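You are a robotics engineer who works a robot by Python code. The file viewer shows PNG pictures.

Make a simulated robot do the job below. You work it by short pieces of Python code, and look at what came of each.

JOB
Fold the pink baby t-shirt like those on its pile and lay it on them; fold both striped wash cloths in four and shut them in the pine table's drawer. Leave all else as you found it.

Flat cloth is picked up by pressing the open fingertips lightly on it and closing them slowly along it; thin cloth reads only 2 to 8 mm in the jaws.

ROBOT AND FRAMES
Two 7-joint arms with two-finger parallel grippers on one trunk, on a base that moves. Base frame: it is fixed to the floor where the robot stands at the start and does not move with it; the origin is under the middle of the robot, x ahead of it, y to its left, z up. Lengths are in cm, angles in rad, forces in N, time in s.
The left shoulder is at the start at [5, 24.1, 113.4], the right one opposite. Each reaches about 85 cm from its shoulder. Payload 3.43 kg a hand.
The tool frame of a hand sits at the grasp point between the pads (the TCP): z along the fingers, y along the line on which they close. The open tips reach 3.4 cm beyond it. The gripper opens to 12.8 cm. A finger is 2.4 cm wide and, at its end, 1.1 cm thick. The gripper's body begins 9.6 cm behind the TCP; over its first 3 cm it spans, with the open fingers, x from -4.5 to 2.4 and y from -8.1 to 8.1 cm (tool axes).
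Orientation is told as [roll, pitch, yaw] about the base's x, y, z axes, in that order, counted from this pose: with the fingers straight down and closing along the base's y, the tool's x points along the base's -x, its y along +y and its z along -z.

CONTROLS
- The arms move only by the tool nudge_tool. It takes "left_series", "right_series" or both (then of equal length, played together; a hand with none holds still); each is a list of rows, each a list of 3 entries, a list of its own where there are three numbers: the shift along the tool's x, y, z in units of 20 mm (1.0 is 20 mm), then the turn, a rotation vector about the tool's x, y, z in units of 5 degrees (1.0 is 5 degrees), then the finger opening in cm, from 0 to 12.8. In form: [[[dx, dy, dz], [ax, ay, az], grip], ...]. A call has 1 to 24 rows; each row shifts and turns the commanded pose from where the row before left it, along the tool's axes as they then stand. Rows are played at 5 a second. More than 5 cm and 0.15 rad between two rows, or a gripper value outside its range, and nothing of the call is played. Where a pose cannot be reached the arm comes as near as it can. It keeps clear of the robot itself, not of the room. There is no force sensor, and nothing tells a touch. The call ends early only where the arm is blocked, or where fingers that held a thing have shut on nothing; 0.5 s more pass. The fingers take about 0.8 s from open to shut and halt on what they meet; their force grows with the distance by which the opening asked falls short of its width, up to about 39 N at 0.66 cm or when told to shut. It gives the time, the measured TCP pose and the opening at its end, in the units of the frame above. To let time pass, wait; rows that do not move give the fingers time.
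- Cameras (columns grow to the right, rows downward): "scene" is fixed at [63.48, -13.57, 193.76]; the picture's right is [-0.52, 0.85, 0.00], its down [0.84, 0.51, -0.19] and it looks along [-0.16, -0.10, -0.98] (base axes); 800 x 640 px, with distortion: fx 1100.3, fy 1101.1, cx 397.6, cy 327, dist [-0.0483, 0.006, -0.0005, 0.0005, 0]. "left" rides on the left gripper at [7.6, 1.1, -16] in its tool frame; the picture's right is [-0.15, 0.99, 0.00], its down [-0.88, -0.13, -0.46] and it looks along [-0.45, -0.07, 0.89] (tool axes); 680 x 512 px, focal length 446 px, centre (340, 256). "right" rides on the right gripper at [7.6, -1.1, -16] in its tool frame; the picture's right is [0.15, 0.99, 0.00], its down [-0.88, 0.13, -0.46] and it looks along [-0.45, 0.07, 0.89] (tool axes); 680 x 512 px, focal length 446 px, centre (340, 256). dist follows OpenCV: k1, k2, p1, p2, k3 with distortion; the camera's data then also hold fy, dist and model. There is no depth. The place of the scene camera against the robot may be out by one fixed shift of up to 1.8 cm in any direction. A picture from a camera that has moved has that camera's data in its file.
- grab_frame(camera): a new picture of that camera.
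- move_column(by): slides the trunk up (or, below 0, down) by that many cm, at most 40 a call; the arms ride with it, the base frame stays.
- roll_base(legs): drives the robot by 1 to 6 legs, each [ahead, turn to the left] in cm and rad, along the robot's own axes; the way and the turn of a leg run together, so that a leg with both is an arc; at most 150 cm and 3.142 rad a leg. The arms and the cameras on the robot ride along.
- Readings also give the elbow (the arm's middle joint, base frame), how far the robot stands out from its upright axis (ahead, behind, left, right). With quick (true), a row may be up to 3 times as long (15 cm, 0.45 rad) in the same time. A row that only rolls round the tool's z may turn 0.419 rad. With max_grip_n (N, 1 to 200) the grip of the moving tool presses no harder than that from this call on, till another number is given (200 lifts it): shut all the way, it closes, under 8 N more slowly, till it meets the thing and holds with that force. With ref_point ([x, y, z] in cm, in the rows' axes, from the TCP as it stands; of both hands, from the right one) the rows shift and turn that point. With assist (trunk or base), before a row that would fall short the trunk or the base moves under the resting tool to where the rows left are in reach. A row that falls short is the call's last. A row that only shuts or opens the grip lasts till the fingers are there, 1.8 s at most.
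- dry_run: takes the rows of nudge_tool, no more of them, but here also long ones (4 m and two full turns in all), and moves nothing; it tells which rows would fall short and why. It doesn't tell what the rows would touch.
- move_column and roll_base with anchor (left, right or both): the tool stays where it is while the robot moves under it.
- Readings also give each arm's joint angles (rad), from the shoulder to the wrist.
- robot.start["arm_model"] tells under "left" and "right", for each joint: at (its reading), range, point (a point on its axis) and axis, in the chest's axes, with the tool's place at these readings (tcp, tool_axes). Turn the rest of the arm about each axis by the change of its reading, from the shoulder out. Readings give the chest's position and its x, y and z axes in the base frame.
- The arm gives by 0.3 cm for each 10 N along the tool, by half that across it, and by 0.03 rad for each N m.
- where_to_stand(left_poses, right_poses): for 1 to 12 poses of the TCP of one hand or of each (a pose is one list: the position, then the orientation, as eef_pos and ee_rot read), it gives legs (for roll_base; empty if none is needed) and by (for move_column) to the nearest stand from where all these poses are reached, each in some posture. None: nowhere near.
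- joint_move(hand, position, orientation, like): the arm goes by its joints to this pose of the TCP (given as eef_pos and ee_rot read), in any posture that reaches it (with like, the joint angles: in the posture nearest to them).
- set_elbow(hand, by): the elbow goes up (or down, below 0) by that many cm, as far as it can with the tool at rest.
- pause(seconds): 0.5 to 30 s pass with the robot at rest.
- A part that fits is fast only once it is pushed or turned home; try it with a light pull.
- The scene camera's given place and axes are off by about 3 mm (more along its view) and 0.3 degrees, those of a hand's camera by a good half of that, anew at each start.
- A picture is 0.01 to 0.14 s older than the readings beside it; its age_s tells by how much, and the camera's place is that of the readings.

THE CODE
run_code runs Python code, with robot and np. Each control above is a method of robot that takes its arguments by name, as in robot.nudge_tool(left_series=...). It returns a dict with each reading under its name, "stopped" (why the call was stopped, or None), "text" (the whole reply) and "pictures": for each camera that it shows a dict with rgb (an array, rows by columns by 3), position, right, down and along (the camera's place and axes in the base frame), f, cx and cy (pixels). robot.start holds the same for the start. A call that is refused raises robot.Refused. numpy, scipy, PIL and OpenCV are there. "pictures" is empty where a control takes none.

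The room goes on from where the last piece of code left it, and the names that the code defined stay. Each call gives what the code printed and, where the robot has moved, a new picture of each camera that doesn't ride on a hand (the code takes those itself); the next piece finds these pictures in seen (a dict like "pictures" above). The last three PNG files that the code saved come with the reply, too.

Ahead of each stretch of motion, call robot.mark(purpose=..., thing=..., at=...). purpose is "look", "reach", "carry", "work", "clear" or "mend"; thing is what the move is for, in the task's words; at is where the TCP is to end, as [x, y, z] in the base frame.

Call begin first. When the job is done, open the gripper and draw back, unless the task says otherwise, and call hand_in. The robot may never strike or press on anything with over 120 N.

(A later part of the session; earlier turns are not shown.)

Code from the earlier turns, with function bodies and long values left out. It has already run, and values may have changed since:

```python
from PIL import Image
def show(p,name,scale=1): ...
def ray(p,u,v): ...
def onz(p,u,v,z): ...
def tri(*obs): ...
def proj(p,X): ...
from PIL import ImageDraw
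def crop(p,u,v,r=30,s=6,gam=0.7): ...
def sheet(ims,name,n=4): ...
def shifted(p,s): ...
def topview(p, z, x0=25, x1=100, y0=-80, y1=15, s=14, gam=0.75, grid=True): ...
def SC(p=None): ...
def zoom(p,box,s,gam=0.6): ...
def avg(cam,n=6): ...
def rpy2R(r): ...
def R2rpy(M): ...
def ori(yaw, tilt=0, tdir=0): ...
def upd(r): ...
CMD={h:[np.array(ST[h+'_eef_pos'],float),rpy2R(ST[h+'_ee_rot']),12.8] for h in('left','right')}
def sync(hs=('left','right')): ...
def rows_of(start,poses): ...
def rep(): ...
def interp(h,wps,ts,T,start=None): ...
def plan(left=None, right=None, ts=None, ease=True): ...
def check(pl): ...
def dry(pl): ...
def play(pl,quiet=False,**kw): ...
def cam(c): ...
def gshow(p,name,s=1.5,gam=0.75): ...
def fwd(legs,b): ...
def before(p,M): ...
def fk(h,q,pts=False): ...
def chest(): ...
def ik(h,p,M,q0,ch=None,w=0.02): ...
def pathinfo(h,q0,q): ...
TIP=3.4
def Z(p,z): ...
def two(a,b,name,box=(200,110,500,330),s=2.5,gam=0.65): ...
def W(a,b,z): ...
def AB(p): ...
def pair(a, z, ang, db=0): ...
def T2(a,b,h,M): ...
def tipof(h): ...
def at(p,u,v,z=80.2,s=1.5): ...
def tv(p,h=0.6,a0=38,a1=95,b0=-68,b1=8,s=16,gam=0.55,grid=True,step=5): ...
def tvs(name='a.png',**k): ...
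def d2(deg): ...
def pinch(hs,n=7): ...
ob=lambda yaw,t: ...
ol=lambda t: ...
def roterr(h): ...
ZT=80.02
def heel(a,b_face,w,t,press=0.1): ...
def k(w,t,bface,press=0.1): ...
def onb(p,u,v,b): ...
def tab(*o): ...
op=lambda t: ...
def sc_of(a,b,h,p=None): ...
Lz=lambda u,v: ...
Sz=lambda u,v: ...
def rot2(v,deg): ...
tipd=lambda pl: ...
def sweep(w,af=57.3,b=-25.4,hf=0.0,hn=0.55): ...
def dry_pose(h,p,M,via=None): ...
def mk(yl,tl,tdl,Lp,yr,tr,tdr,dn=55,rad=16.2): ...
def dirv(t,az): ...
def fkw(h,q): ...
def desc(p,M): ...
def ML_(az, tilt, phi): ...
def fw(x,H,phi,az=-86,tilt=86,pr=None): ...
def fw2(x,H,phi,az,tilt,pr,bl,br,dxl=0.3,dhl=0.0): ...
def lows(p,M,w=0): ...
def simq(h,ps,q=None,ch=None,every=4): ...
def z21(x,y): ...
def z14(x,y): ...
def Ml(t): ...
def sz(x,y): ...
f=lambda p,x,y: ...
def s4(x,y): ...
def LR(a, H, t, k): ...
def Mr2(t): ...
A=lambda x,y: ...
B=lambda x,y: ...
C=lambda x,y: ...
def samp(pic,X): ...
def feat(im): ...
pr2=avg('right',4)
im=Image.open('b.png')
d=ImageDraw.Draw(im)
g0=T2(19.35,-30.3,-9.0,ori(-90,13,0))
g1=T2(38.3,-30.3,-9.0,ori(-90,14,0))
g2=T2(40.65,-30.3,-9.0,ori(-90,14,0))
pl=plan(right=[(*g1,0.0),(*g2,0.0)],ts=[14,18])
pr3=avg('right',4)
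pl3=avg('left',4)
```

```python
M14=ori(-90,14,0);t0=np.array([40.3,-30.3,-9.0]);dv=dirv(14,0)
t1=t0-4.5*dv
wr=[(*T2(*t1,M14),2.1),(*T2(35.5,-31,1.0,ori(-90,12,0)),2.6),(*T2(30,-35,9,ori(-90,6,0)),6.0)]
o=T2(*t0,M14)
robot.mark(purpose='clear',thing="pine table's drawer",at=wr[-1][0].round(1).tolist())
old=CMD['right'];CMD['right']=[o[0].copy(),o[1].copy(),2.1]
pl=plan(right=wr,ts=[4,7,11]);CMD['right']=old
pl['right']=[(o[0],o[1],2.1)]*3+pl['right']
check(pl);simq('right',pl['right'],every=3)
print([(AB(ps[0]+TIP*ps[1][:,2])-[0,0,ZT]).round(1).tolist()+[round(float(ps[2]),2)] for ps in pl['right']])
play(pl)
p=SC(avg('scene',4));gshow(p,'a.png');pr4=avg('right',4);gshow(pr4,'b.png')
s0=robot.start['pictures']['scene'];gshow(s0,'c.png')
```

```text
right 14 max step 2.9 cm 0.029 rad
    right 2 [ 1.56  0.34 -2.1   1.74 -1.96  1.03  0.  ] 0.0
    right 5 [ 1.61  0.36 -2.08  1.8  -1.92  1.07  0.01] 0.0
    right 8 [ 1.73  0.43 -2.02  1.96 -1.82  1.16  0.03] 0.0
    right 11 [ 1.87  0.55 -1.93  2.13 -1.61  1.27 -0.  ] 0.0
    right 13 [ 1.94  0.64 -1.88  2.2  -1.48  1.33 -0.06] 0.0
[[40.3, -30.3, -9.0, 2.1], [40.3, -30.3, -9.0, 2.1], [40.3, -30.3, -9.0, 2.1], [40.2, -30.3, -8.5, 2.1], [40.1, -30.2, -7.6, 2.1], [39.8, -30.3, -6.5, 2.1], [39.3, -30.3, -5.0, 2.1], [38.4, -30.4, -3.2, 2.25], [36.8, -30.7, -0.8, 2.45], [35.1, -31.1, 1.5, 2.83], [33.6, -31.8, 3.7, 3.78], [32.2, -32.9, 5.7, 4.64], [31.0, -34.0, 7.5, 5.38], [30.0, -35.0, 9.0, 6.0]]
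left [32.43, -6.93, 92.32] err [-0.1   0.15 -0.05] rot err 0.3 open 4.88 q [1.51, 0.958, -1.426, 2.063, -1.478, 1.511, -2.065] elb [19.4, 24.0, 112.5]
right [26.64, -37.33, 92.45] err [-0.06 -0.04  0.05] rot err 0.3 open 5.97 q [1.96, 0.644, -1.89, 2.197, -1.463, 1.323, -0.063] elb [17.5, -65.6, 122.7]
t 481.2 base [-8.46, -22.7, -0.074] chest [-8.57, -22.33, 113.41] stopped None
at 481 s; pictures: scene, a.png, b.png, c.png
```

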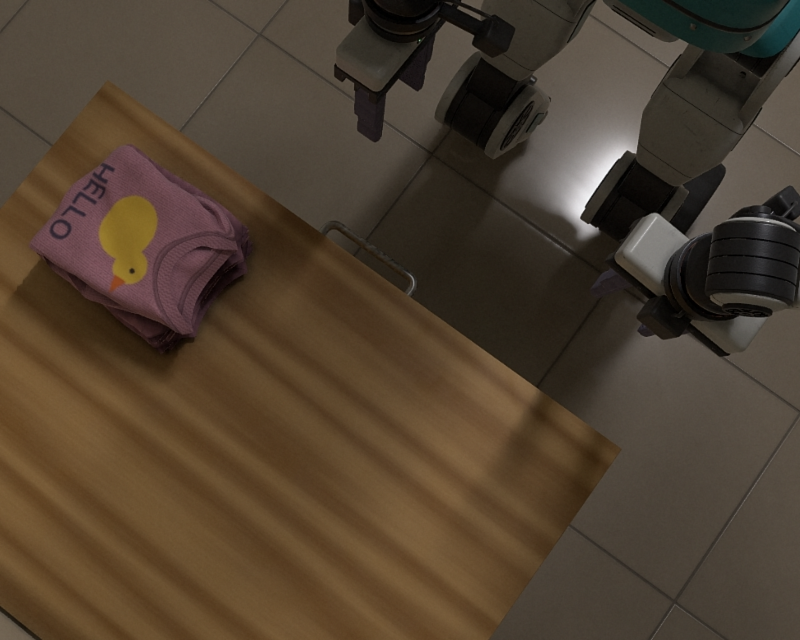

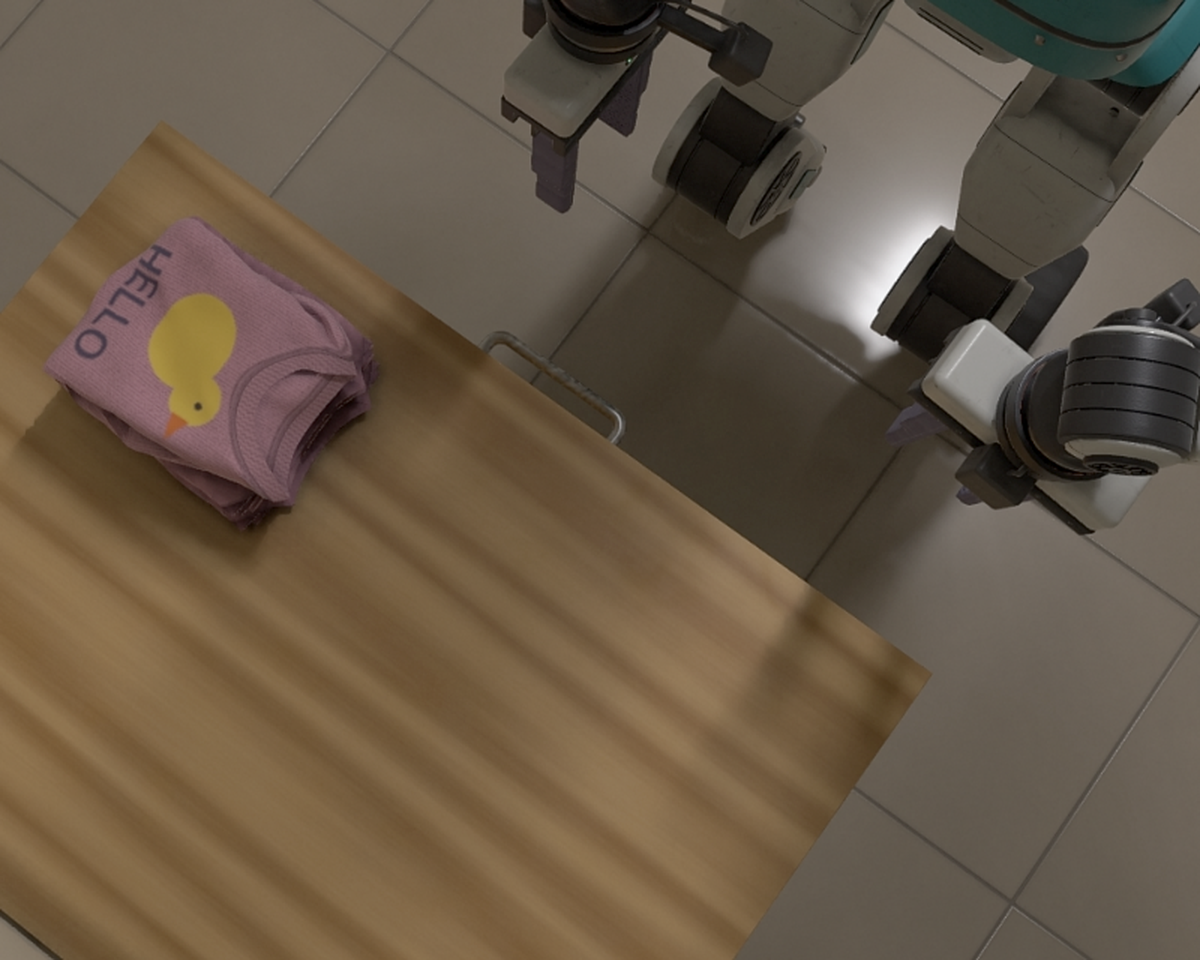

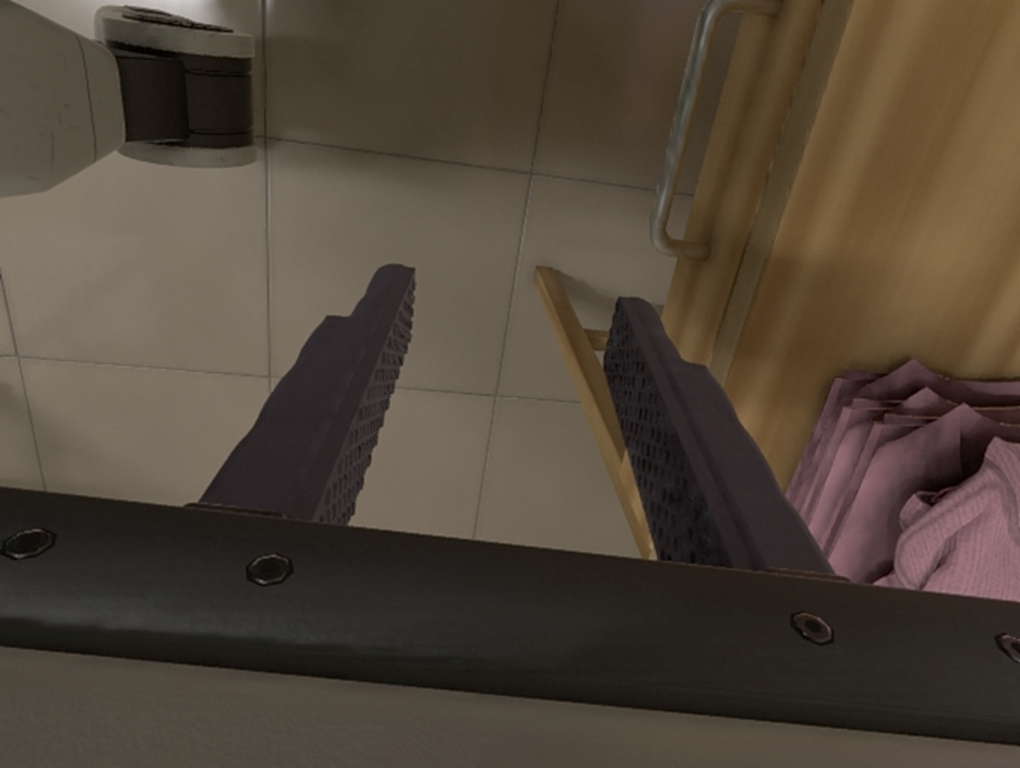

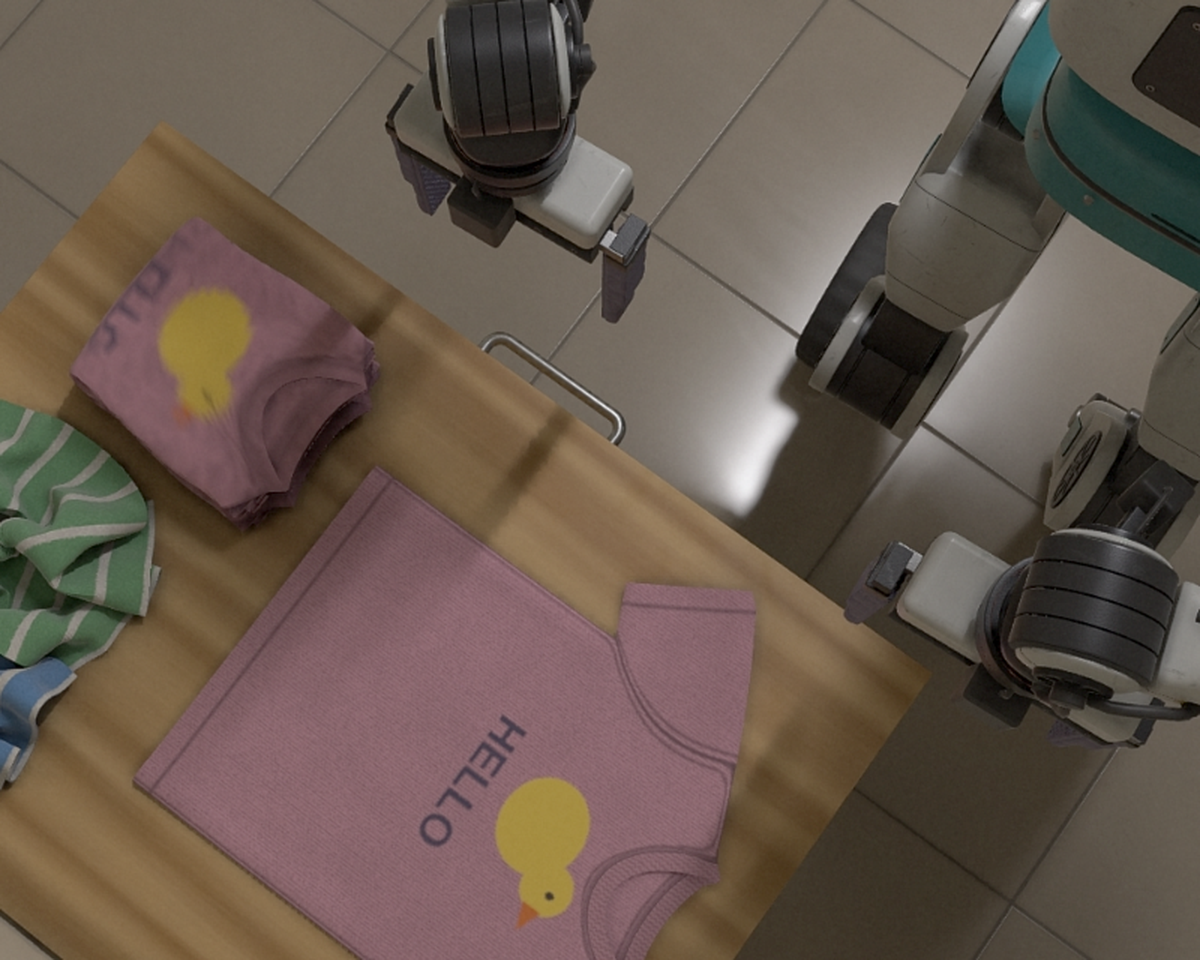

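Request:
hand_in()

```text
Handed in.
```

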